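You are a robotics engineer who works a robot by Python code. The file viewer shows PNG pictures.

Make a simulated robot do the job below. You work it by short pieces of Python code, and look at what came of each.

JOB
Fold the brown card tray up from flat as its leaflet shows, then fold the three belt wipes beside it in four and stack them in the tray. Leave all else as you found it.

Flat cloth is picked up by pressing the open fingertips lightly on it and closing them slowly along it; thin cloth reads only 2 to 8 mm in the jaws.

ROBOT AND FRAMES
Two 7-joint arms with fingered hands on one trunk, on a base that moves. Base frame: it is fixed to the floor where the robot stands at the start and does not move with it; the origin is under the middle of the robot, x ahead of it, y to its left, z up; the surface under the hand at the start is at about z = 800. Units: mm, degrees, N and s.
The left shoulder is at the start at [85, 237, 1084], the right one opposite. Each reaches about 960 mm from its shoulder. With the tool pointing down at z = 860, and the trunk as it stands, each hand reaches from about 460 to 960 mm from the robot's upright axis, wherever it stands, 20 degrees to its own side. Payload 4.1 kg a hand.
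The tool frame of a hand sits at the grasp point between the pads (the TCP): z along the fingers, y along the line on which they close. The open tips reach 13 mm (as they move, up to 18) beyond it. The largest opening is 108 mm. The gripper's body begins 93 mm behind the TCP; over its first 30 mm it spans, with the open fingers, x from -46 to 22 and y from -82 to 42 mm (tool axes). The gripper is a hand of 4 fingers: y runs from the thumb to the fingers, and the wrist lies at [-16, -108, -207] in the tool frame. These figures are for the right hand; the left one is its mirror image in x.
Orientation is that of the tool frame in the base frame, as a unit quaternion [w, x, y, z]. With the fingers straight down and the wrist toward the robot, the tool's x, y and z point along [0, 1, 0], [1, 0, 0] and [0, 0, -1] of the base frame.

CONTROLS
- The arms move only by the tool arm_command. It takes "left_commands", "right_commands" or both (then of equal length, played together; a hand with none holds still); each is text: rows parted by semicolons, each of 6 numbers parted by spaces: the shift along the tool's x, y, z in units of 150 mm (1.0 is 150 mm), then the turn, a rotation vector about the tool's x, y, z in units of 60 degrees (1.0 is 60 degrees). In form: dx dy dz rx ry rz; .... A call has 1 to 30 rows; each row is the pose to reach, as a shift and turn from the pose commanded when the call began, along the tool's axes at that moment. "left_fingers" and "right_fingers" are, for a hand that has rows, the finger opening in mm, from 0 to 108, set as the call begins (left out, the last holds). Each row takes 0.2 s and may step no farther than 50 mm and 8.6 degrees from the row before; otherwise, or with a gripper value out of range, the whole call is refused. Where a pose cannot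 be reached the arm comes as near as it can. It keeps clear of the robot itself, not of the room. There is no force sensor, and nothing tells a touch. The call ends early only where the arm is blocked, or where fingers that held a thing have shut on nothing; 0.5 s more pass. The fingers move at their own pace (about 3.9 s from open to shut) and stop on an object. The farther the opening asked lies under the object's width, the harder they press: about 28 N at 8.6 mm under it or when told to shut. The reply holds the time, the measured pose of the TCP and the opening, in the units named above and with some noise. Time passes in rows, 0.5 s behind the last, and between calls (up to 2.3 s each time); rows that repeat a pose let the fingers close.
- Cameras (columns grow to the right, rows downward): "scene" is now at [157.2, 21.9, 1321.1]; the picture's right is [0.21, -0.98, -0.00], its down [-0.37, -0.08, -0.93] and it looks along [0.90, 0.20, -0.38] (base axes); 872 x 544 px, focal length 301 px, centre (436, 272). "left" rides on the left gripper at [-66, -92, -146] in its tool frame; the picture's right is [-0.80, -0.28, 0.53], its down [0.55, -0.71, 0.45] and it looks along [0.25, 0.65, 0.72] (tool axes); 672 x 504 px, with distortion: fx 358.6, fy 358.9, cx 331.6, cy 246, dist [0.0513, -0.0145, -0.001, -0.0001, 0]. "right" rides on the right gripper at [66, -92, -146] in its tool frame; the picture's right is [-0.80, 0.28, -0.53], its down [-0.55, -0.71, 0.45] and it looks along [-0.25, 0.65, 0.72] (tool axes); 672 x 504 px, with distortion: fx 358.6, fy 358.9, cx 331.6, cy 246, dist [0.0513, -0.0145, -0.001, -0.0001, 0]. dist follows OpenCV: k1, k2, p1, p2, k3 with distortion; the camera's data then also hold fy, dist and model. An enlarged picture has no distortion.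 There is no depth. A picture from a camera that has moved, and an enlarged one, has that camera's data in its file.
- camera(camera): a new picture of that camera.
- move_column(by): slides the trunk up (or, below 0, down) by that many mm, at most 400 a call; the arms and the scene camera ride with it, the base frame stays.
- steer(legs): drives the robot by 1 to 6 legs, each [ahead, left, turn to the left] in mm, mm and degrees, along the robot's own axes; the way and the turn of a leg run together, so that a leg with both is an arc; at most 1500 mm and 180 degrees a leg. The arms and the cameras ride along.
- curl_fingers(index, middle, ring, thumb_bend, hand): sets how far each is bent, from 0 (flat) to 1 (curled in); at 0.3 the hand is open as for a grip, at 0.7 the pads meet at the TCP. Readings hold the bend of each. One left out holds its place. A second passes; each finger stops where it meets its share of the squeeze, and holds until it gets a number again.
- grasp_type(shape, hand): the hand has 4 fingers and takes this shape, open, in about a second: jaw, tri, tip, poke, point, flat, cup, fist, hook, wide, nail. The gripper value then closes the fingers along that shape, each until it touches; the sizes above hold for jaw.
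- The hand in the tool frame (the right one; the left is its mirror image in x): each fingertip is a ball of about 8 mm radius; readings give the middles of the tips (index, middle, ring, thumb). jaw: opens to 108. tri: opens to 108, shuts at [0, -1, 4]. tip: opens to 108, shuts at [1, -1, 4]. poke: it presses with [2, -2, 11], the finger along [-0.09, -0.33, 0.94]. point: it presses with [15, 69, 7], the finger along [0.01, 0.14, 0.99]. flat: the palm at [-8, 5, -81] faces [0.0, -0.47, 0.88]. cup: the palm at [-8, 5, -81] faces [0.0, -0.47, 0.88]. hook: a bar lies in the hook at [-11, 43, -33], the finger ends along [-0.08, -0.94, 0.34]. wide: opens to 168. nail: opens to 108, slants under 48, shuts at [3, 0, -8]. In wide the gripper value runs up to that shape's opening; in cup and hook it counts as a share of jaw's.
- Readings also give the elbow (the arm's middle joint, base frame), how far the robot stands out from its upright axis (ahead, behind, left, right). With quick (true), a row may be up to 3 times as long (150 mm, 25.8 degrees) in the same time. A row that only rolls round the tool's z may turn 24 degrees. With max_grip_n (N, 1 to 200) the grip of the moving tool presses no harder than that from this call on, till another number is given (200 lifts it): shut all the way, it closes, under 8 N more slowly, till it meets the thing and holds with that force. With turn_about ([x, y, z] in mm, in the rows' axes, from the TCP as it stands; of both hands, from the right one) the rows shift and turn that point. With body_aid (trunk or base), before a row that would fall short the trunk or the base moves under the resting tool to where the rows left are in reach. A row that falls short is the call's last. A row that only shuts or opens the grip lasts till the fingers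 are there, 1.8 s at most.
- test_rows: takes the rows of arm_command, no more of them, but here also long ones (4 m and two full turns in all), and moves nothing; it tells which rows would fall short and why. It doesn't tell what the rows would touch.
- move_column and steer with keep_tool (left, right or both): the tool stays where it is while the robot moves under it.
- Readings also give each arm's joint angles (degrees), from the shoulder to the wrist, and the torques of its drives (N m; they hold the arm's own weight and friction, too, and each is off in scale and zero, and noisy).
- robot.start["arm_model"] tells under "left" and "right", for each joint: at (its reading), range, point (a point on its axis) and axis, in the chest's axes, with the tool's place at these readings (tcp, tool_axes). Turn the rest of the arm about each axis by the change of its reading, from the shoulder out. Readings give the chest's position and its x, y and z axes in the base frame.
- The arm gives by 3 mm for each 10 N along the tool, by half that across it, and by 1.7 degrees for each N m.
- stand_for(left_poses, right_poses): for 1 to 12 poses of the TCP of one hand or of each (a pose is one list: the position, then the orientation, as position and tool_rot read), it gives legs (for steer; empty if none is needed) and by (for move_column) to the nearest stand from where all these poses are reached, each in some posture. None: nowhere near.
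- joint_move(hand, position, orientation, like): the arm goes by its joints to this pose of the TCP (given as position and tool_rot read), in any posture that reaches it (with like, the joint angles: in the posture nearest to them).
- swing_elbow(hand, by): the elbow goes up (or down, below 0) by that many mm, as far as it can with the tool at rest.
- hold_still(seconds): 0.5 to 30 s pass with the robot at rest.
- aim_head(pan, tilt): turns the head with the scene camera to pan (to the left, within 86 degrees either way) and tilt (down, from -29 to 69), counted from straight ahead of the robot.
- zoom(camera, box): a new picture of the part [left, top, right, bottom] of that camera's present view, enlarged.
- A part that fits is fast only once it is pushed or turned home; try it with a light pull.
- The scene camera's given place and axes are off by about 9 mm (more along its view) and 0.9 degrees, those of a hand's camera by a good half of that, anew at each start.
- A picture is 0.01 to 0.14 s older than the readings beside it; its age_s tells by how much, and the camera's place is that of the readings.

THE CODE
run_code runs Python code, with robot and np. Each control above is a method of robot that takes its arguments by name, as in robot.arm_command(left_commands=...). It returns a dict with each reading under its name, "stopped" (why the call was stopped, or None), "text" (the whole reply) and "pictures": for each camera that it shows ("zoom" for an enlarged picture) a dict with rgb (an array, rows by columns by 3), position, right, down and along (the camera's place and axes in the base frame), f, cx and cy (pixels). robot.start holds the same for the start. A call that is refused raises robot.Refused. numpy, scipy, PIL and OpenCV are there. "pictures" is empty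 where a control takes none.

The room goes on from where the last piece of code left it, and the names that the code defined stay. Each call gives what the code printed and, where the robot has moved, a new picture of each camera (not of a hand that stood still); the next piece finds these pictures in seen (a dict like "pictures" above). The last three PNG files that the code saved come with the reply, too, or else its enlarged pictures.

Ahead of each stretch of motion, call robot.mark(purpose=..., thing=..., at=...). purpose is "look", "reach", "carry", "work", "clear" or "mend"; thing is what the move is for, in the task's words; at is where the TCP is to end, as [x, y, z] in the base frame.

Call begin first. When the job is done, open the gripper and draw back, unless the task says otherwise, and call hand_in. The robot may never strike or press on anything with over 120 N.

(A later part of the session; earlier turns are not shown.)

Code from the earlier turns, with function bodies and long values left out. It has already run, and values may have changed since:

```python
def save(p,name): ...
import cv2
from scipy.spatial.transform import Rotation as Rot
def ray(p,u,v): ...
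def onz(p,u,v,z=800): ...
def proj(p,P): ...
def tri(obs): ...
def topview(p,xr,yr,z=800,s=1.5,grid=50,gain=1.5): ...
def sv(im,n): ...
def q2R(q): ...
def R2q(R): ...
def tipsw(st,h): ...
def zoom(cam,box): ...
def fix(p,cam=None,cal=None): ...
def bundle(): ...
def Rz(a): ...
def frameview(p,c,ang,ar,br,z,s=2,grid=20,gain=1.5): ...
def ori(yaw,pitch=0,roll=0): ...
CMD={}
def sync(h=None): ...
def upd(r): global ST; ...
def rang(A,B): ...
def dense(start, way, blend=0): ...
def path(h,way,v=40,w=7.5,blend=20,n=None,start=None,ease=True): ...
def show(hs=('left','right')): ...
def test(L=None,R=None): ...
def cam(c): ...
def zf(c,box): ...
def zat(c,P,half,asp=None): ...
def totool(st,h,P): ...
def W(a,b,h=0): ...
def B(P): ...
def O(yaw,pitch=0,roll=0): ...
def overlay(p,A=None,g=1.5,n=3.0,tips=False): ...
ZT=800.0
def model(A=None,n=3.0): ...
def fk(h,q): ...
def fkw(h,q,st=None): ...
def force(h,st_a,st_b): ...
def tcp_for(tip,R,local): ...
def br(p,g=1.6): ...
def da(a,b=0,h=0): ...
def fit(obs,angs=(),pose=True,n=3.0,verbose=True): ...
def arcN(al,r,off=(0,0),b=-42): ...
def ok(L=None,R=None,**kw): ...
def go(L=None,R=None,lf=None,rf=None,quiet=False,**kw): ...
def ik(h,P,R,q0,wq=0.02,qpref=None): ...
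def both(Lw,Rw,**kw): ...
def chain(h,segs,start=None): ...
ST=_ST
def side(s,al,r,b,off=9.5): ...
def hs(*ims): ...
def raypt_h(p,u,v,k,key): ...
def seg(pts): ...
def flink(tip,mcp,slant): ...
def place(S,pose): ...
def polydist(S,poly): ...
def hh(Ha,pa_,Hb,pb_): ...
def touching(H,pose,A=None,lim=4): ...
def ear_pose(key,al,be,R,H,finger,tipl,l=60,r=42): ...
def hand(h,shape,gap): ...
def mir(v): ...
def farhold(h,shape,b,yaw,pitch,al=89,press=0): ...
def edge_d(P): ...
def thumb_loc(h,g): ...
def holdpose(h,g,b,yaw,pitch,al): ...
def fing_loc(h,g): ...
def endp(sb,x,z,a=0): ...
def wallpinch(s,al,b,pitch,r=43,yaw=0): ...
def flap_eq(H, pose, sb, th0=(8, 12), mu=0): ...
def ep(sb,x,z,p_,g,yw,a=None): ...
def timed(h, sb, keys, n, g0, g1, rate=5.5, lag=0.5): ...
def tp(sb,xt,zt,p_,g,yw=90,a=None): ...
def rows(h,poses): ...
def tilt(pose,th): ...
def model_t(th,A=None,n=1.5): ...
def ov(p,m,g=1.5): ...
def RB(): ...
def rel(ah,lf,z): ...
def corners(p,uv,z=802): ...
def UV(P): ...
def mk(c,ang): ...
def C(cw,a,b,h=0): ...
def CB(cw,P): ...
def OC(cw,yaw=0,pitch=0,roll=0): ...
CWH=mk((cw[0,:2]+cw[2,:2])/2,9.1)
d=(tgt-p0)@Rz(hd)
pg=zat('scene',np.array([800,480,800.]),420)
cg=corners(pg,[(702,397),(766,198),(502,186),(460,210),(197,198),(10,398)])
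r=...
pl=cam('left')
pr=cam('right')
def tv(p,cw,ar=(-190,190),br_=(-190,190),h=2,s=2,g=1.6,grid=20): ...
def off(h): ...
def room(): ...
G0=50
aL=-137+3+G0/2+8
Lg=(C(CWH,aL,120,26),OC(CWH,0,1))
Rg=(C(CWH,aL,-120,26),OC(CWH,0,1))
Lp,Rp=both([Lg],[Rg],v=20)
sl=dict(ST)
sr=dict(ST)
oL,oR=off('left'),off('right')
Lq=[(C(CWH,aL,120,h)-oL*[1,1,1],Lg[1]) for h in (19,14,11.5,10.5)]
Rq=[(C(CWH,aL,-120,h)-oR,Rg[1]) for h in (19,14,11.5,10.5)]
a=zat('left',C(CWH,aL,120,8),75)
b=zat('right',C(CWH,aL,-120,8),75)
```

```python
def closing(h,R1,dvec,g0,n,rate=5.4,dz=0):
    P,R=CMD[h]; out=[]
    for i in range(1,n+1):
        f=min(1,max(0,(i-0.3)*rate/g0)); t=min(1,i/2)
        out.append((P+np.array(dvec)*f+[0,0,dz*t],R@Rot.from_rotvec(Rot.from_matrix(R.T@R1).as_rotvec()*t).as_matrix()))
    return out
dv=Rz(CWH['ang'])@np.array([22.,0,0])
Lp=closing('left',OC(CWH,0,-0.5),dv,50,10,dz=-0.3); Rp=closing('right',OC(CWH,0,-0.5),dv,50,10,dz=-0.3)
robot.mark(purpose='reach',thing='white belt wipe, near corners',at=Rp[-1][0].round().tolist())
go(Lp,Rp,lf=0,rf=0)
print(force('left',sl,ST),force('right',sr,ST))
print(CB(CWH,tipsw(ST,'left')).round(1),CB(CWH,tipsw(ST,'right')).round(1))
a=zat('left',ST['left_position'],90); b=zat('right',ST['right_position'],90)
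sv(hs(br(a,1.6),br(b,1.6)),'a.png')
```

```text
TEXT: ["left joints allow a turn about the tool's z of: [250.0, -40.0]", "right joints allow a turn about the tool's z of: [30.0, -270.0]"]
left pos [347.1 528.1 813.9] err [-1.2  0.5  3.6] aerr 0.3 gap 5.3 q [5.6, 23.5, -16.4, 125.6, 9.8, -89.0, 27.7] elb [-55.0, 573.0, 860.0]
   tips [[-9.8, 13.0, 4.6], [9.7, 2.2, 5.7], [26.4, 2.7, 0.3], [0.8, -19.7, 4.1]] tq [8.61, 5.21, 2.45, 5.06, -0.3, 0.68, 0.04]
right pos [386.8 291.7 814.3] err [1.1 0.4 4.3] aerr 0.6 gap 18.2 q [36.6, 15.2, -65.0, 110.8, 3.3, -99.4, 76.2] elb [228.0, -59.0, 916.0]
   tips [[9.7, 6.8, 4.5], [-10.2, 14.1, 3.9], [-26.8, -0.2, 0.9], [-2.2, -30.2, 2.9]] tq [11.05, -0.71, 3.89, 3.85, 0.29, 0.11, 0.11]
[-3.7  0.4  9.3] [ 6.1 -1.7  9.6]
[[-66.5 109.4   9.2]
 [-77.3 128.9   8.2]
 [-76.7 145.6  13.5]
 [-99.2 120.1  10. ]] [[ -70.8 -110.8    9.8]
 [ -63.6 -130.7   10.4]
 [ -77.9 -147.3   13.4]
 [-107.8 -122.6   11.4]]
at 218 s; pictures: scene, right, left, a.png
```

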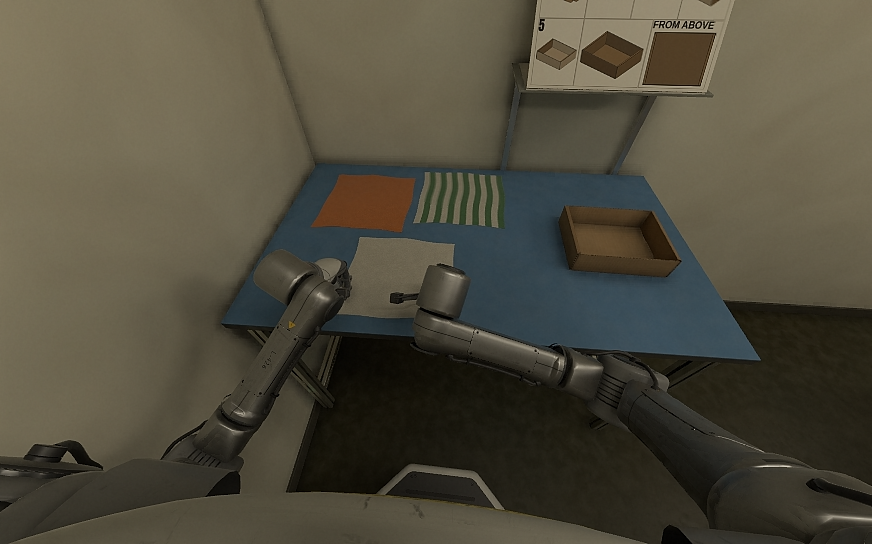

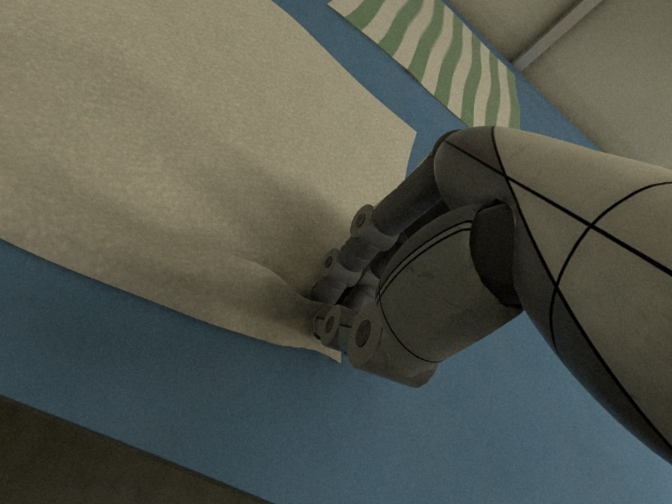

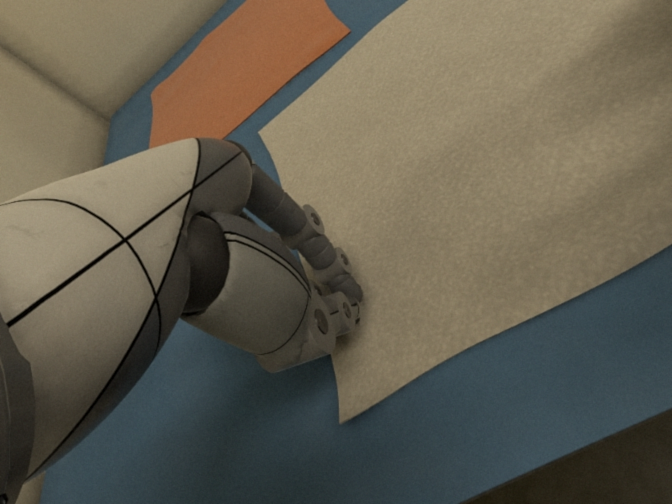

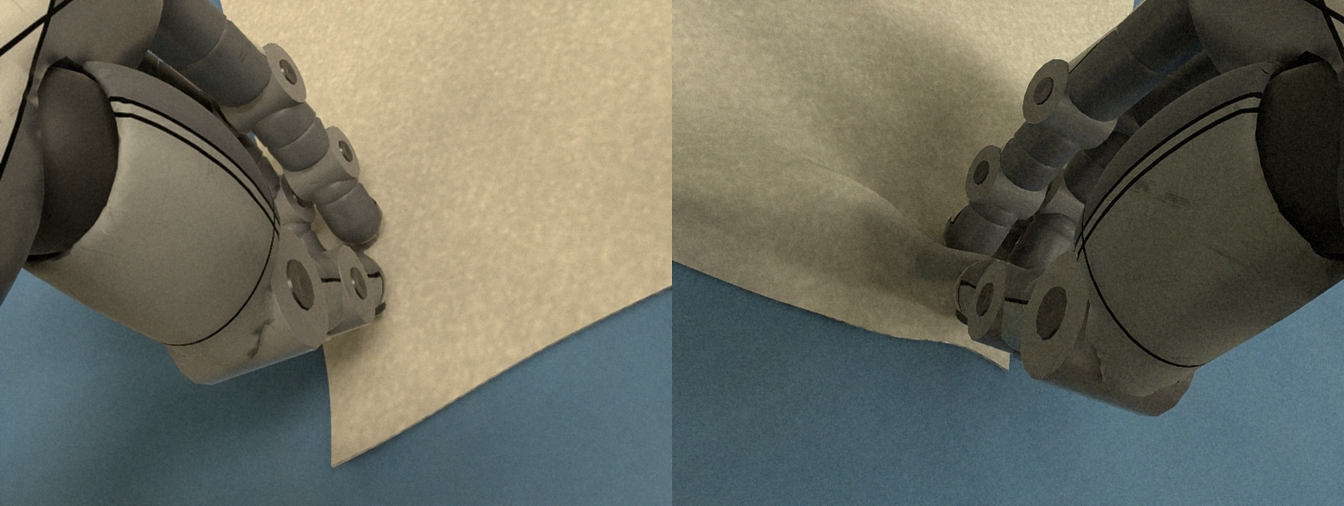

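```python
print(ST['left_bend'],ST['right_bend'])
print('R corner',CB(CWH,onz(b,1008-672,370,802)).round(1),'L corner',CB(CWH,onz(a,332,466,802)).round(1))
a2=zat('left',tipsw(ST,'left')[3],30); b2=zat('right',tipsw(ST,'right')[3],30)
sv(hs(br(a2,2.0),br(b2,2.4)),'a.png')
pl=cam('left'); pr=cam('right')
sv(hs(tv(pl,CWH),tv(pr,CWH)),'b.png')
s2=zat('scene',tipsw(ST,'left')[0],110); sv(br(s2,2.2),'c.png')
```

```text
[0.66, 0.71, 0.71, 0.68] [0.69, 0.66, 0.72, 0.55]
R corner [[-100.3 -136.4    2. ]] L corner [[-122.5  143.9    2. ]]
at 218 s; pictures: a.png, b.png, c.png
```

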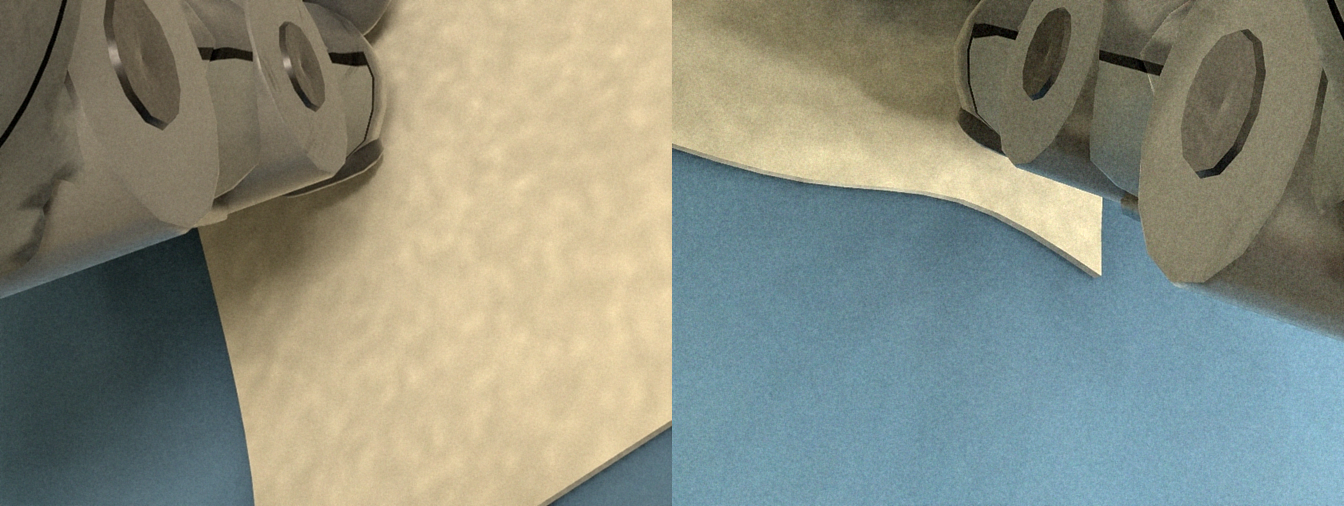

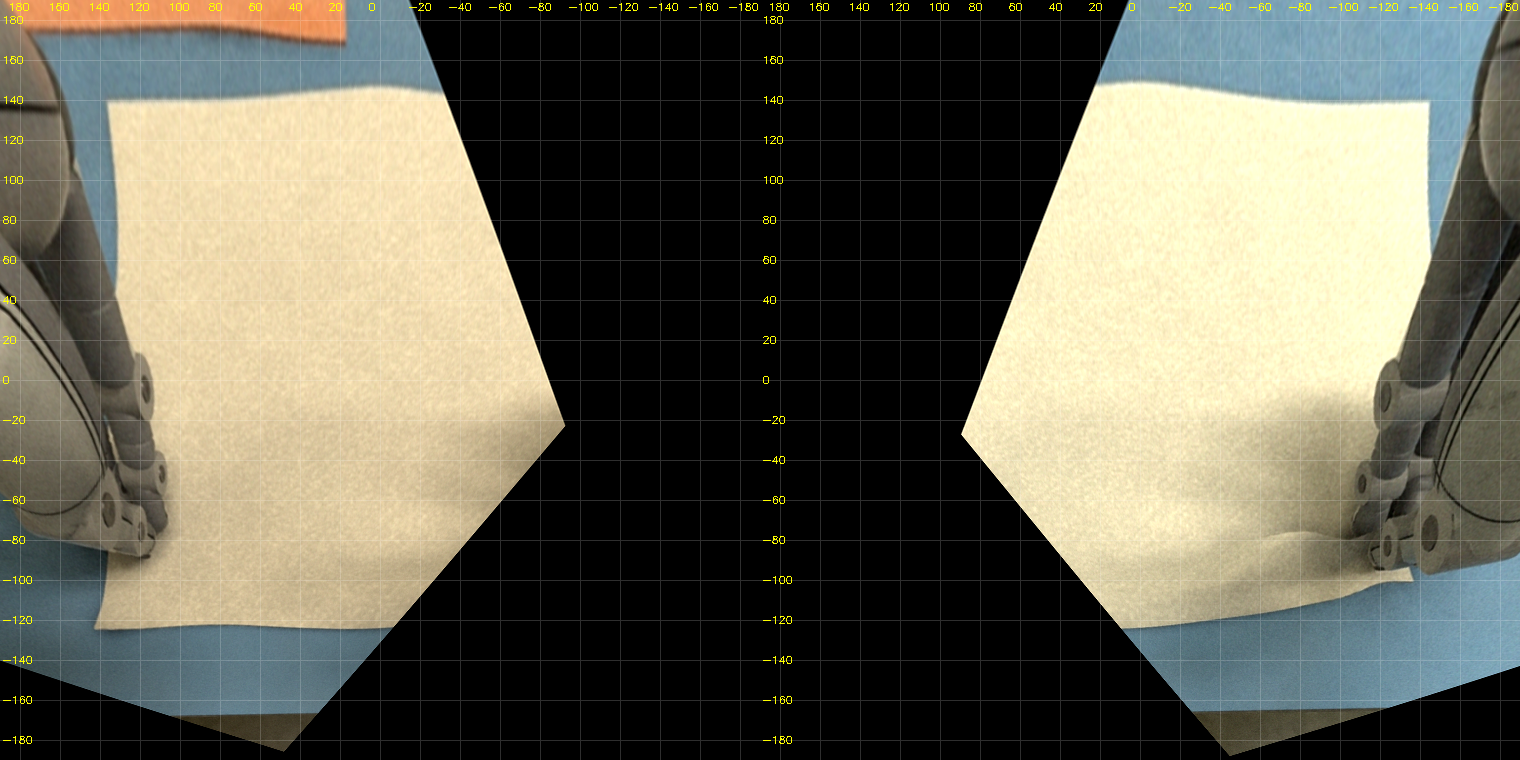

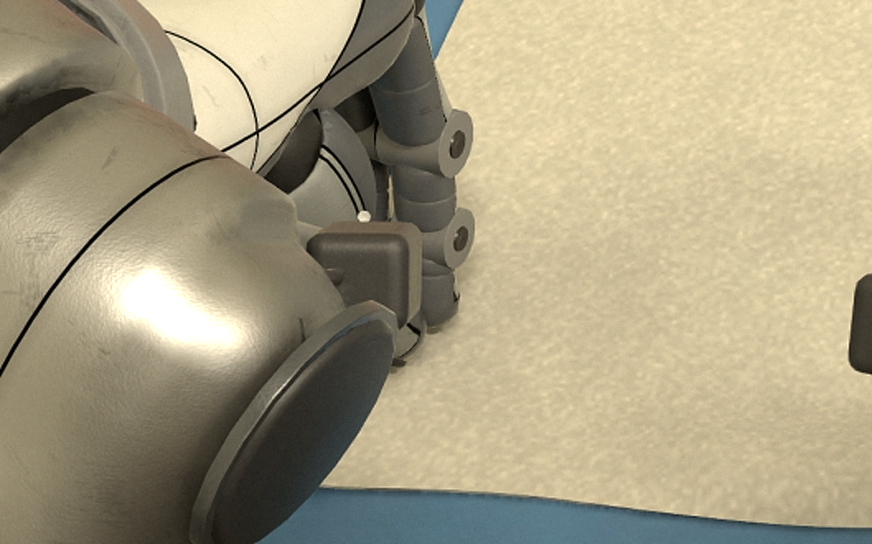

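```python
def shift(h,cw,lst):
    P,R=CMD[h]; return [(P+Rz(cw['ang'])@np.array(d,float),R) for d in lst]
st=[(0,0,1.5),(0,0,3),(0,0,5),(1,0,10),(4,0,19),(8,0,28)]
Lp=shift('left',CWH,st); Rp=shift('right',CWH,st)
robot.mark(purpose='work',thing='white belt wipe, first fold',at=C(CWH,110,-120,16).round().tolist())
try: go(Lp,Rp)
except RuntimeError as e: print(e); sync()
a=zat('left',ST['left_position'],110); b=zat('right',ST['right_position'],110)
sv(hs(br(a,1.6),br(b,1.6)),'a.png')
```

```text
TEXT: ["left joints allow a turn about the tool's z of: [250.0, -40.0]", "right joints allow a turn about the tool's z of: [20.0, -260.0]"]
left pos [355.4 529.6 838.2] err [-0.8  0.7 -0.1] aerr 0.4 gap 0.0 q [8.3, 24.0, -15.4, 127.3, 11.4, -92.9, 28.1] elb [-36.0, 579.0, 864.0]
   tips [[-10.1, 7.3, 5.8], [9.6, -3.2, 1.1], [26.8, 3.8, -0.1], [-1.5, -2.1, 1.3]] tq [11.62, 5.59, 4.4, 7.51, -1.04, 0.73, 0.11]
right pos [393.3 293.3 838.1] err [-0.3  0.8  0.1] aerr 0.2 gap 0.0 q [38.8, 15.1, -63.2, 112.5, 5.9, -102.4, 75.5] elb [240.0, -53.0, 926.0]
   tips [[9.8, 3.7, 5.6], [-12.2, 0.8, 4.7], [-26.8, -0.2, 0.9], [2.0, -11.0, 1.0]] tq [16.18, -0.58, 6.97, 4.49, -2.45, 0.08, 0.25]
at 220 s; pictures: scene, right, left, a.png
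```

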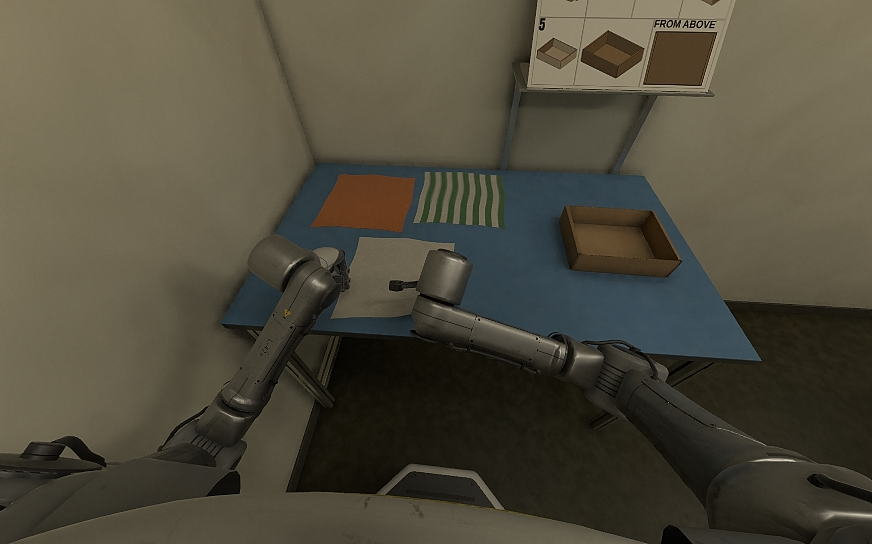

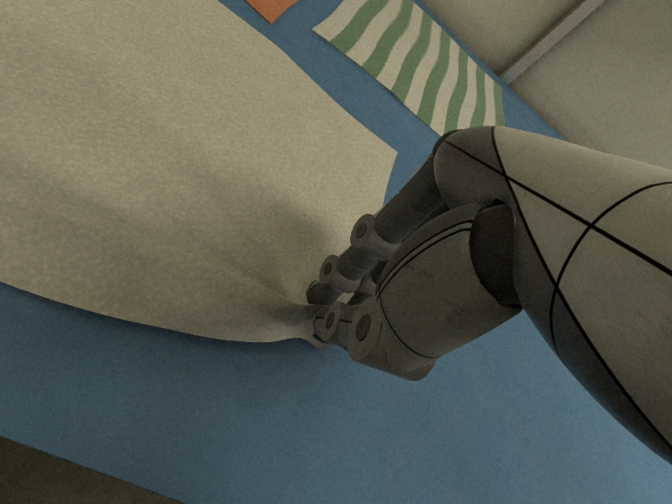

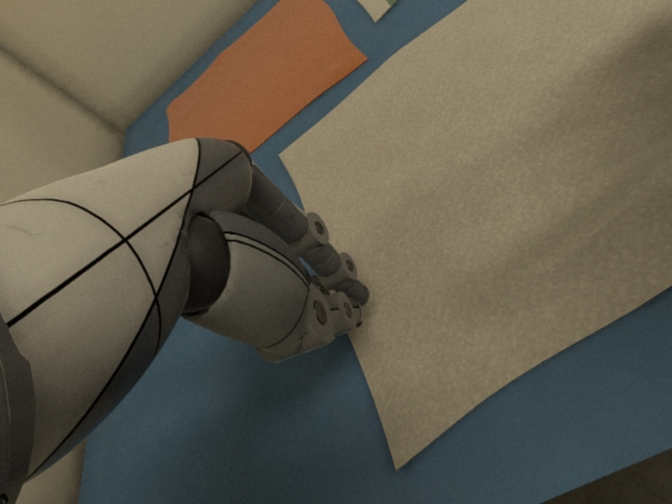

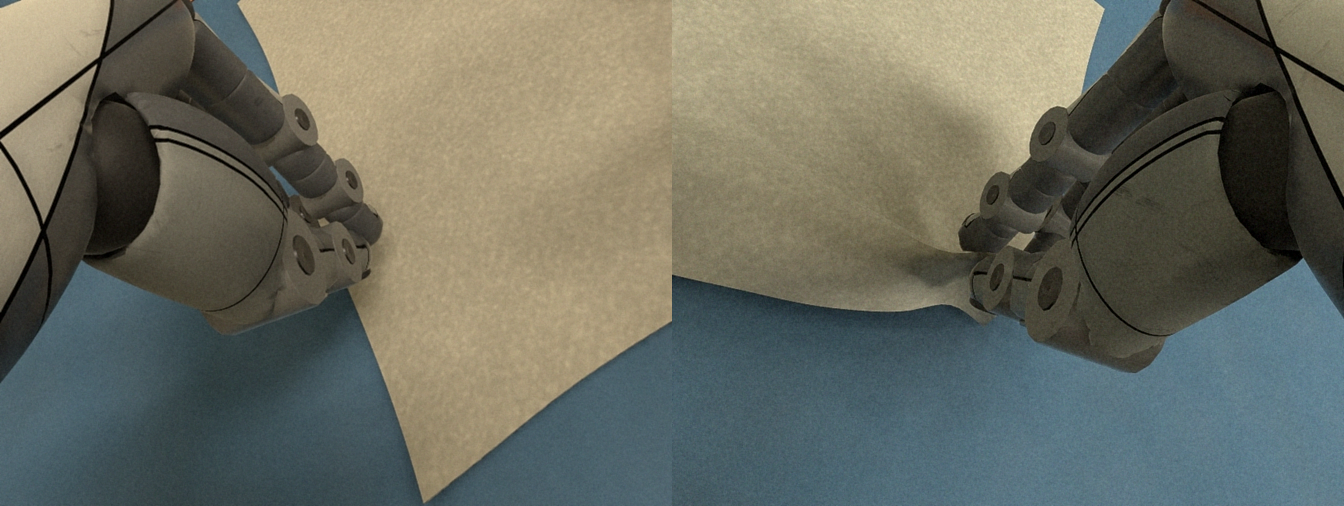

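```python
pl=cam('left'); pr=cam('right')
sv(hs(tv(pl,CWH),tv(pr,CWH)),'b.png')
print(CB(CWH,onz(pl,396,470,802)).round(1))
ps=zat('scene',C(CWH,-100,40,0),150); sv(br(ps,1.8),'a.png')
b2=zat('right',ST['right_position'],45); a2=zat('left',C(CWH,-125,135,2),30); sv(hs(br(a2,1.6),br(b2,2.2)),'c.png')
```

```text
[[-137.4  135.6    2. ]]
at 220 s; pictures: b.png, a.png, c.png
```

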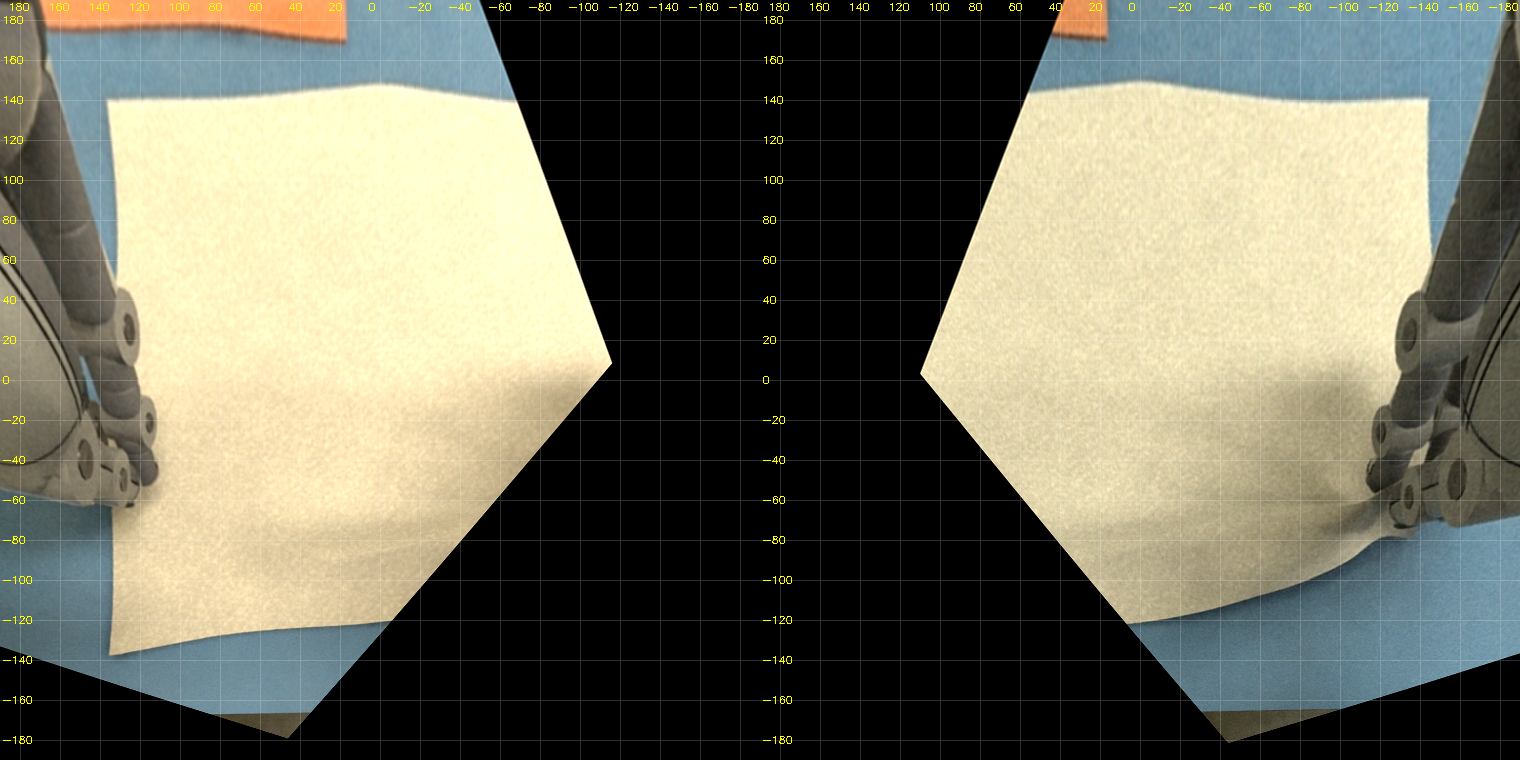

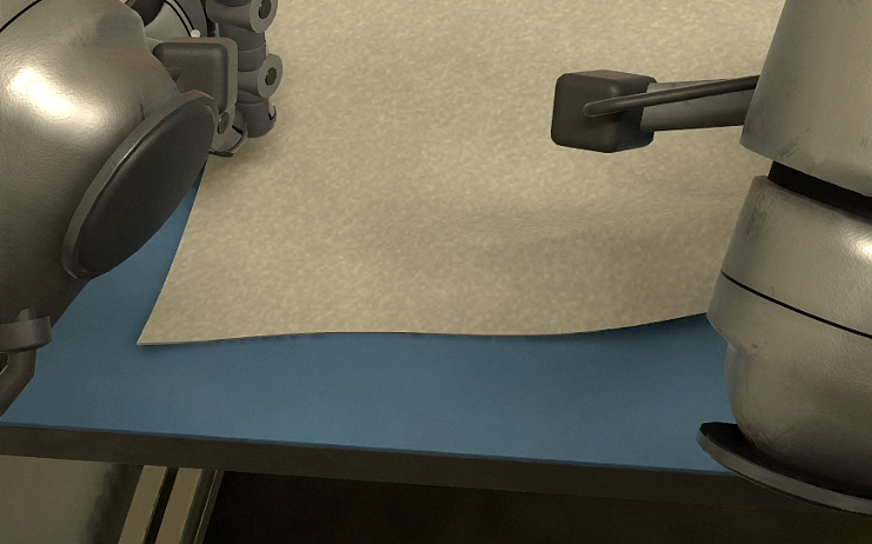

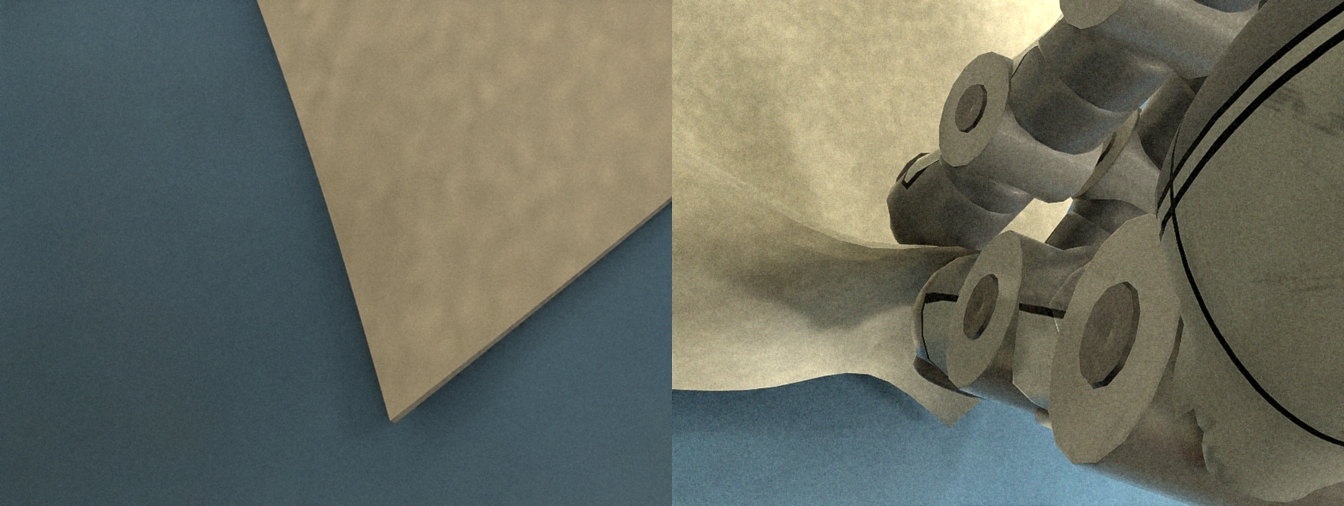

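```python
G0=56; aL=-129+G0/2+8
oL=off('left')
R15=OC(CWH,0,2)
Lp=path('left',[(C(CWH,aL+4,116,34)-oL,R15),(C(CWH,aL,116,24)-oL,R15)],n=8,blend=8)+[(C(CWH,aL,116,h)-oL,R15) for h in (18,13.5,11,10)]
robot.mark(purpose='mend',thing='white belt wipe, near left corner',at=Lp[-1][0].round().tolist())
go(L=Lp,lf=G0)
print(force('left',sl,ST),CB(CWH,tipsw(ST,'left')).round(1))
a0=zat('left',ST['left_position'],70)
dv=Rz(CWH['ang'])@np.array([25.,0,0])
Lp=closing('left',R15,dv,G0,12,rate=4.8)
go(L=Lp,lf=0)
print(force('left',sl,ST),CB(CWH,tipsw(ST,'left')).round(1))
a=zat('left',ST['left_position'],90)
sv(hs(br(a0,1.6),br(a,1.6)),'a.png')
```

```text
TEXT: ["left joints allow a turn about the tool's z of: [260.0, -50.0]"]
left pos [334.2 522.8 813. ] err [-0.8  0.7  2.9] aerr 0.5 gap 56.6 q [2.5, 23.1, -17.3, 128.3, 6.9, -87.0, 27.9] elb [-76.0, 568.0, 855.0]
   tips [[-8.7, 35.2, 4.1], [8.5, 35.7, 3.2], [26.6, 36.0, -1.0], [3.4, -36.5, 2.2]] tq [8.19, 5.22, 3.39, 5.94, -0.49, 0.28, 0.03]
[-0.6  0.   6.5] [[ -57.7  107.2    9.9]
 [ -57.2  124.4   10.8]
 [ -57.   142.5   14.9]
 [-129.4  119.5    9.8]]
TEXT: ["left joints allow a turn about the tool's z of: [250.0, -40.0]"]
left pos [358.5 526.6 811.9] err [-1.2  0.6  1.8] aerr 0.2 gap 3.0 q [5.4, 22.8, -17.0, 124.5, 7.5, -85.8, 27.7] elb [-55.0, 569.0, 857.0]
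   tips [[-7.6, -5.4, 1.8], [9.4, -4.0, 2.2], [27.8, 0.0, 0.1], [1.4, -19.9, 0.6]] tq [9.36, 5.78, 3.02, 6.36, -0.49, 0.48, -0.02]
[-1.   0.4  5.5] [[-73.8 108.3   9.9]
 [-72.3 125.3   9.6]
 [-68.4 143.7  11.8]
 [-88.3 117.4  10.7]]
at 226 s; pictures: scene, left, a.png
```

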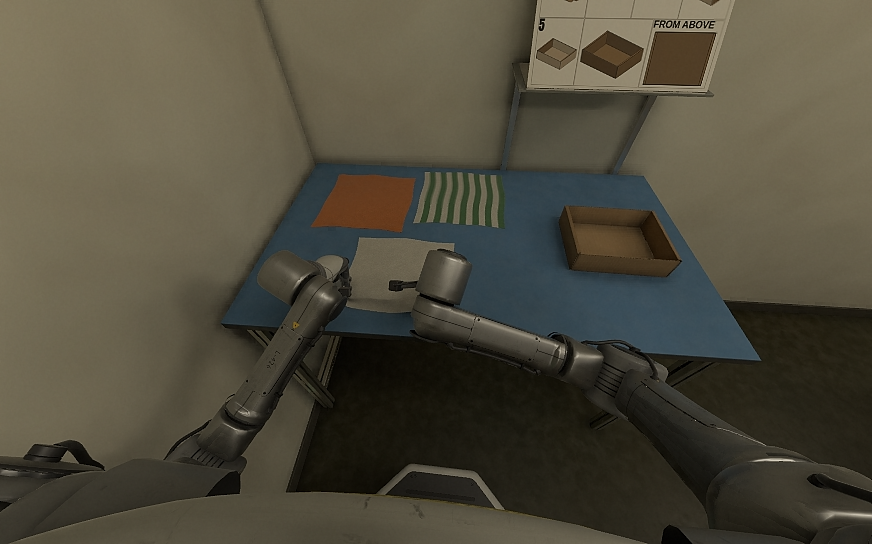

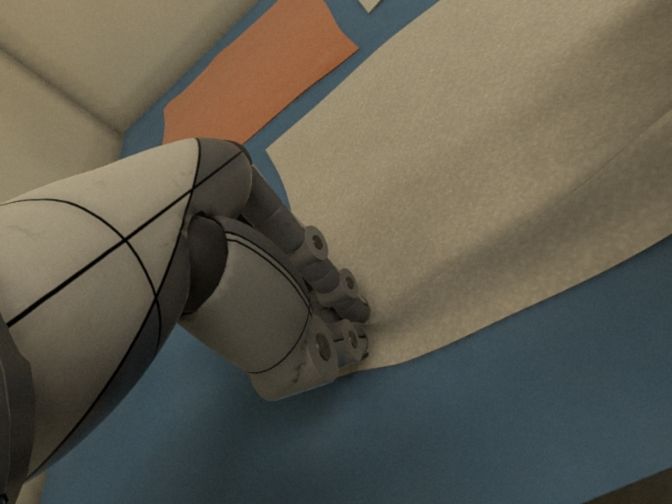

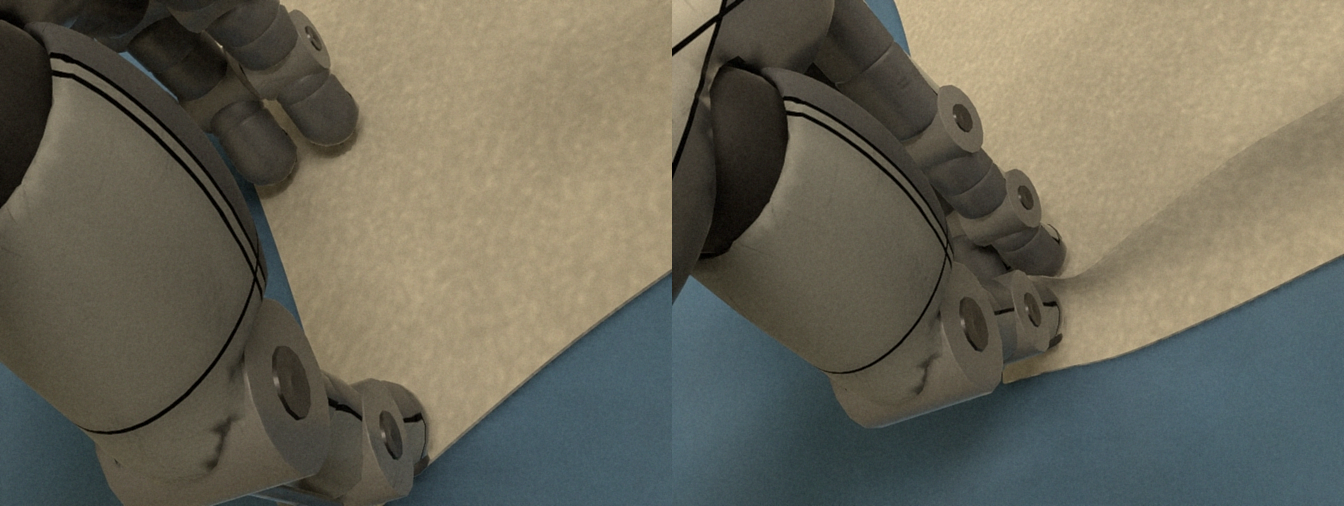

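```python
def fw(b,pts): return [(C(CWH,a_,b,h),OC(CWH,0,p_)) for a_,h,p_ in pts]
Lw=fw(118,[(-66,22,2),(-50,58,0),(-8,90,-5),(45,80,-11),(88,48,-17),(101,26,-20)])
Rw=fw(-120,[(-66,42,0),(-52,62,-1),(-10,90,-5),(43,80,-11),(86,48,-17),(99,26,-20)])
Lp,Rp=both(Lw,Rw,v=19,blend=14); print(len(Lp))
robot.mark(purpose='work',thing='white belt wipe, first fold',at=Rp[-1][0].round().tolist())
try: go(Lp,Rp)
except RuntimeError as e: print(e); sync()
room()
pl=cam('left'); pr=cam('right')
sv(hs(tv(pl,CWH),tv(pr,CWH)),'b.png')
a=zat('left',ST['left_position'],100); b=zat('right',ST['right_position'],100)
sv(hs(br(a,1.6),br(b,1.6)),'a.png')
ps=zat('scene',C(CWH,50,0,0),230); sv(br(ps,1.7),'c.png')
```

```text
14
TEXT: ["left joints allow a turn about the tool's z of: [70.0, -40.0]", "right joints allow a turn about the tool's z of: [50.0, -70.0]"]
left pos [525.  556.5 825.8] err [-0.5  1.1 -0.2] aerr 0.3 gap 0.0 q [39.9, 22.5, -16.2, 79.8, 26.9, -94.9, 22.4] elb [161.0, 569.0, 961.0]
   tips [[-9.0, -1.0, 2.9], [7.7, -2.4, 3.1], [27.8, 0.0, 0.1], [-0.3, -15.5, 2.7]] tq [21.63, 8.32, 4.85, 8.29, -1.05, 0.56, 0.1]
right pos [561.1 321.2 826.8] err [-0.   1.1  0.8] aerr 0.5 gap 0.0 q [59.8, 8.9, -52.4, 66.9, 37.6, -86.3, 57.4] elb [317.0, 31.0, 1032.0]
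   tips [[9.8, 3.7, 5.6], [-12.2, 0.8, 4.7], [-26.8, -0.2, 0.9], [2.0, -11.0, 1.0]] tq [22.76, 3.61, 7.31, 4.08, -2.08, 0.15, 0.16]
elbows [[-92.0, 1011.0], [-32.0, 454.0]] 961.0 1032.0 stands out [790.0, 290.0, 420.0, 310.0]
at 230 s; pictures: scene, right, left, b.png, a.png, c.png
```

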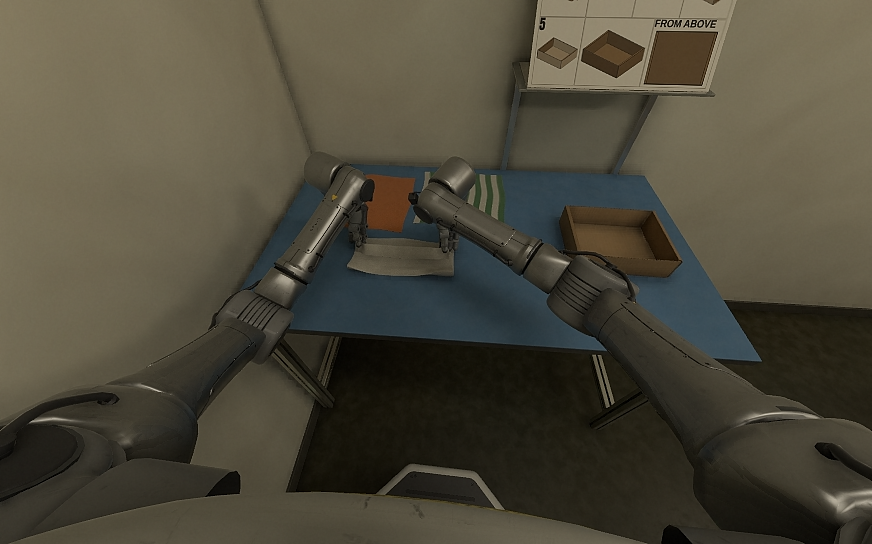

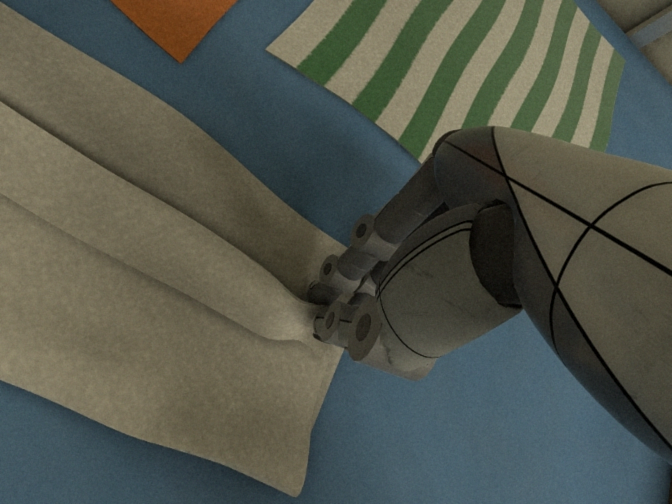

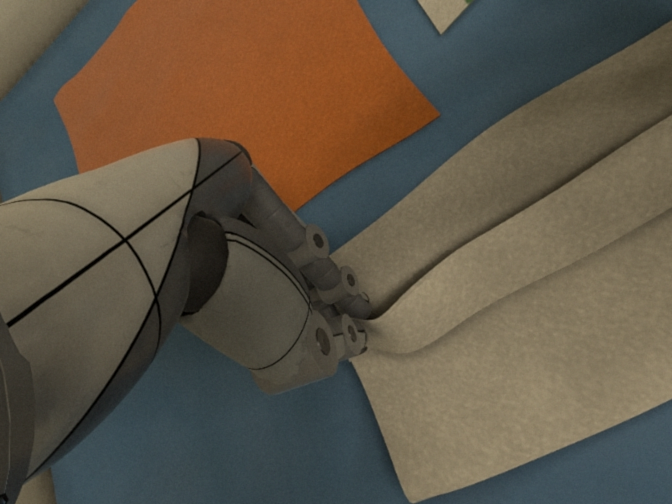

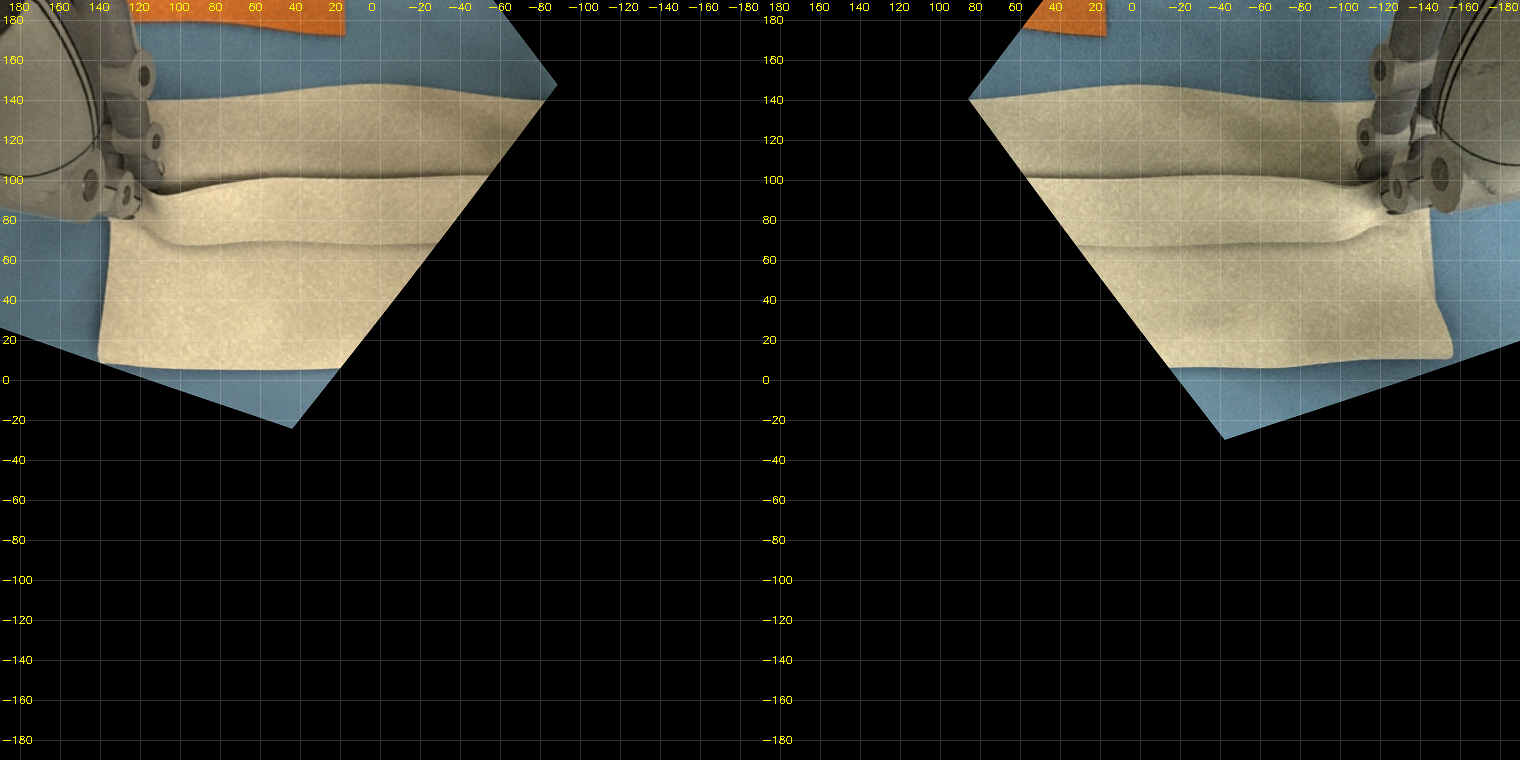

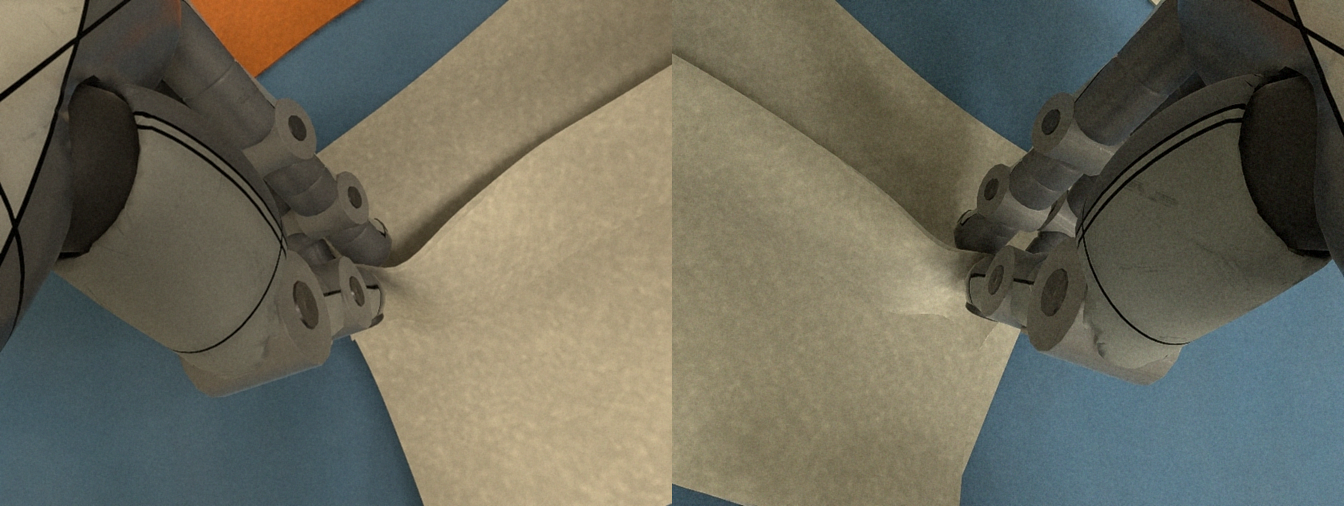

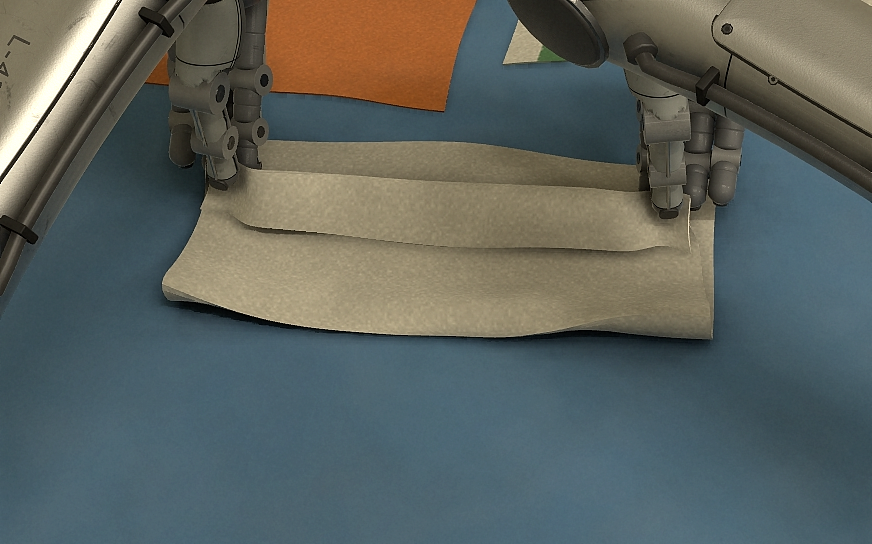

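```python
def two(cw,pts,bl=118,br_=-120):
    return ([(C(cw,a_,bl+db,h),OC(cw,0,p_)) for a_,db,h,p_ in pts],[(C(cw,a_-2,br_+db,h),OC(cw,0,p_)) for a_,db,h,p_ in pts])
Lw,Rw=two(CWH,[(72,-8,110,0),(25,-50,200,20),(-15,-105,255,30),(-30,-128,272,32)])
Lp,Rp=both(Lw,Rw,v=24,blend=25); print(len(Lp),ok(Lp,Rp))
q=ST['left_joint angles']; q2=ST['right_joint angles']
for l,r_ in list(zip(Lp,Rp))[::3]+[(Lp[-1],Rp[-1])]:
    q,e=ik('left',*l,q); q2,e2=ik('right',*r_,q2); print(q,e,UV(fkw('left',q)[2][3]),q2,e2)
```

```text
15 (True, ['every row is in reach'])
[ 39.  23. -16.  83.  25. -95.  23.] 0.0 [[ -95. 1017.]] [ 59.  10. -52.  71.  36. -87.  59.] 0.0
[ 32.  23. -14. 104.  18. -94.  27.] 0.0 [[-132. 1027.]] [ 54.  16. -54.  93.  22. -93.  67.] 0.0
[ 28.  22. -15. 119.  10. -94.  30.] 0.0 [[-155. 1026.]] [ 51.  21. -55. 109.  10. -97.  71.] 0.0
[ 26.  20. -19. 130.   0. -93.  32.] 0.0 [[-168. 1014.]] [  50.   26.  -57.  122.    1. -101.   72.] 0.0
[ 27.  17. -26. 136. -11. -96.  34.] 0.0 [[-164.  990.]] [  48.   32.  -57.  133.   -5. -104.   71.] 0.0
[  29.   15.  -30.  138.  -15. -100.   35.] 0.0 [[-153.  973.]] [  47.   35.  -55.  138.   -6. -105.   71.] 0.0
at 230 s; pictures: scene
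```

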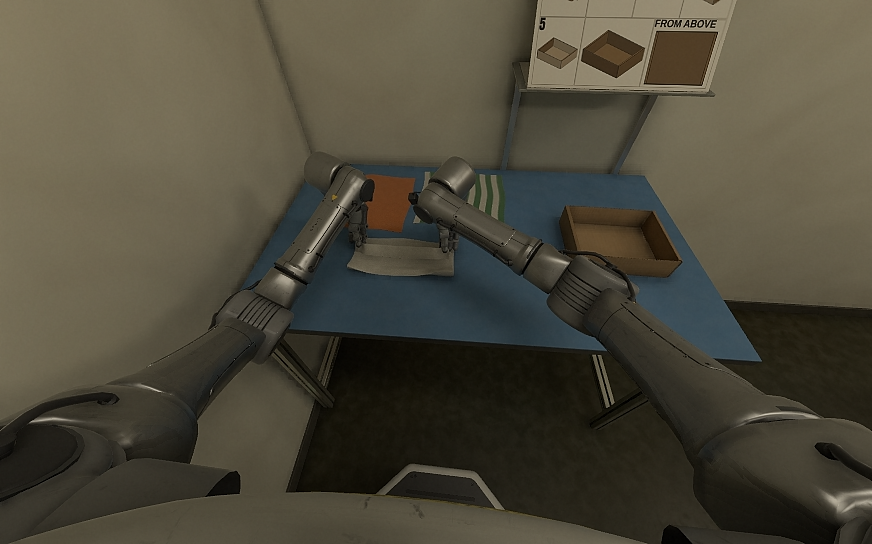

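```python
robot.mark(purpose='mend',thing='white belt wipe, turned-back hem',at=Rp[-1][0].round().tolist())
try: go(Lp,Rp)
except RuntimeError as e: print(e); sync()
room()
ps=zat('scene',C(CWH,-30,-128,130),260); sv(br(ps,1.7),'c.png')
pl=cam('left'); pr=cam('right'); sv(hs(br(pl),br(pr)),'a.png')
```

```text
TEXT: ["left joints allow a turn about the tool's z of: [320.0, -40.0]", "right joints allow a turn about the tool's z of: [10.0, -330.0]"]
left pos [ 416.   409.6 1072.2] err [-0.4  1.3  0.2] aerr 0.2 gap 0.0 q [29.9, 15.9, -29.9, 139.0, -14.5, -100.9, 35.8] elb [110.0, 525.0, 901.0]
   tips [[-9.0, -1.0, 2.9], [7.7, -2.4, 3.1], [27.8, 0.0, 0.1], [-0.3, -15.5, 2.7]] tq [14.62, 1.91, 3.94, 5.4, -0.76, 1.09, 0.12]
right pos [ 450.9  175.1 1072.7] err [-1.1  2.1  0.7] aerr 0.2 gap 0.0 q [48.6, 35.4, -56.6, 138.8, -5.2, -106.7, 72.1] elb [300.0, -159.0, 1021.0]
   tips [[9.8, 3.7, 5.6], [-12.2, 0.8, 4.7], [-26.8, -0.2, 0.9], [1.1, -9.8, 2.2]] tq [16.89, 5.2, 8.58, 2.75, -2.24, 0.2, 0.24]
elbows [[-150.0, 977.0], [-81.0, 270.0]] 901.0 1021.0 stands out [600.0, 290.0, 390.0, 470.0]
at 235 s; pictures: scene, right, left, c.png, a.png
```

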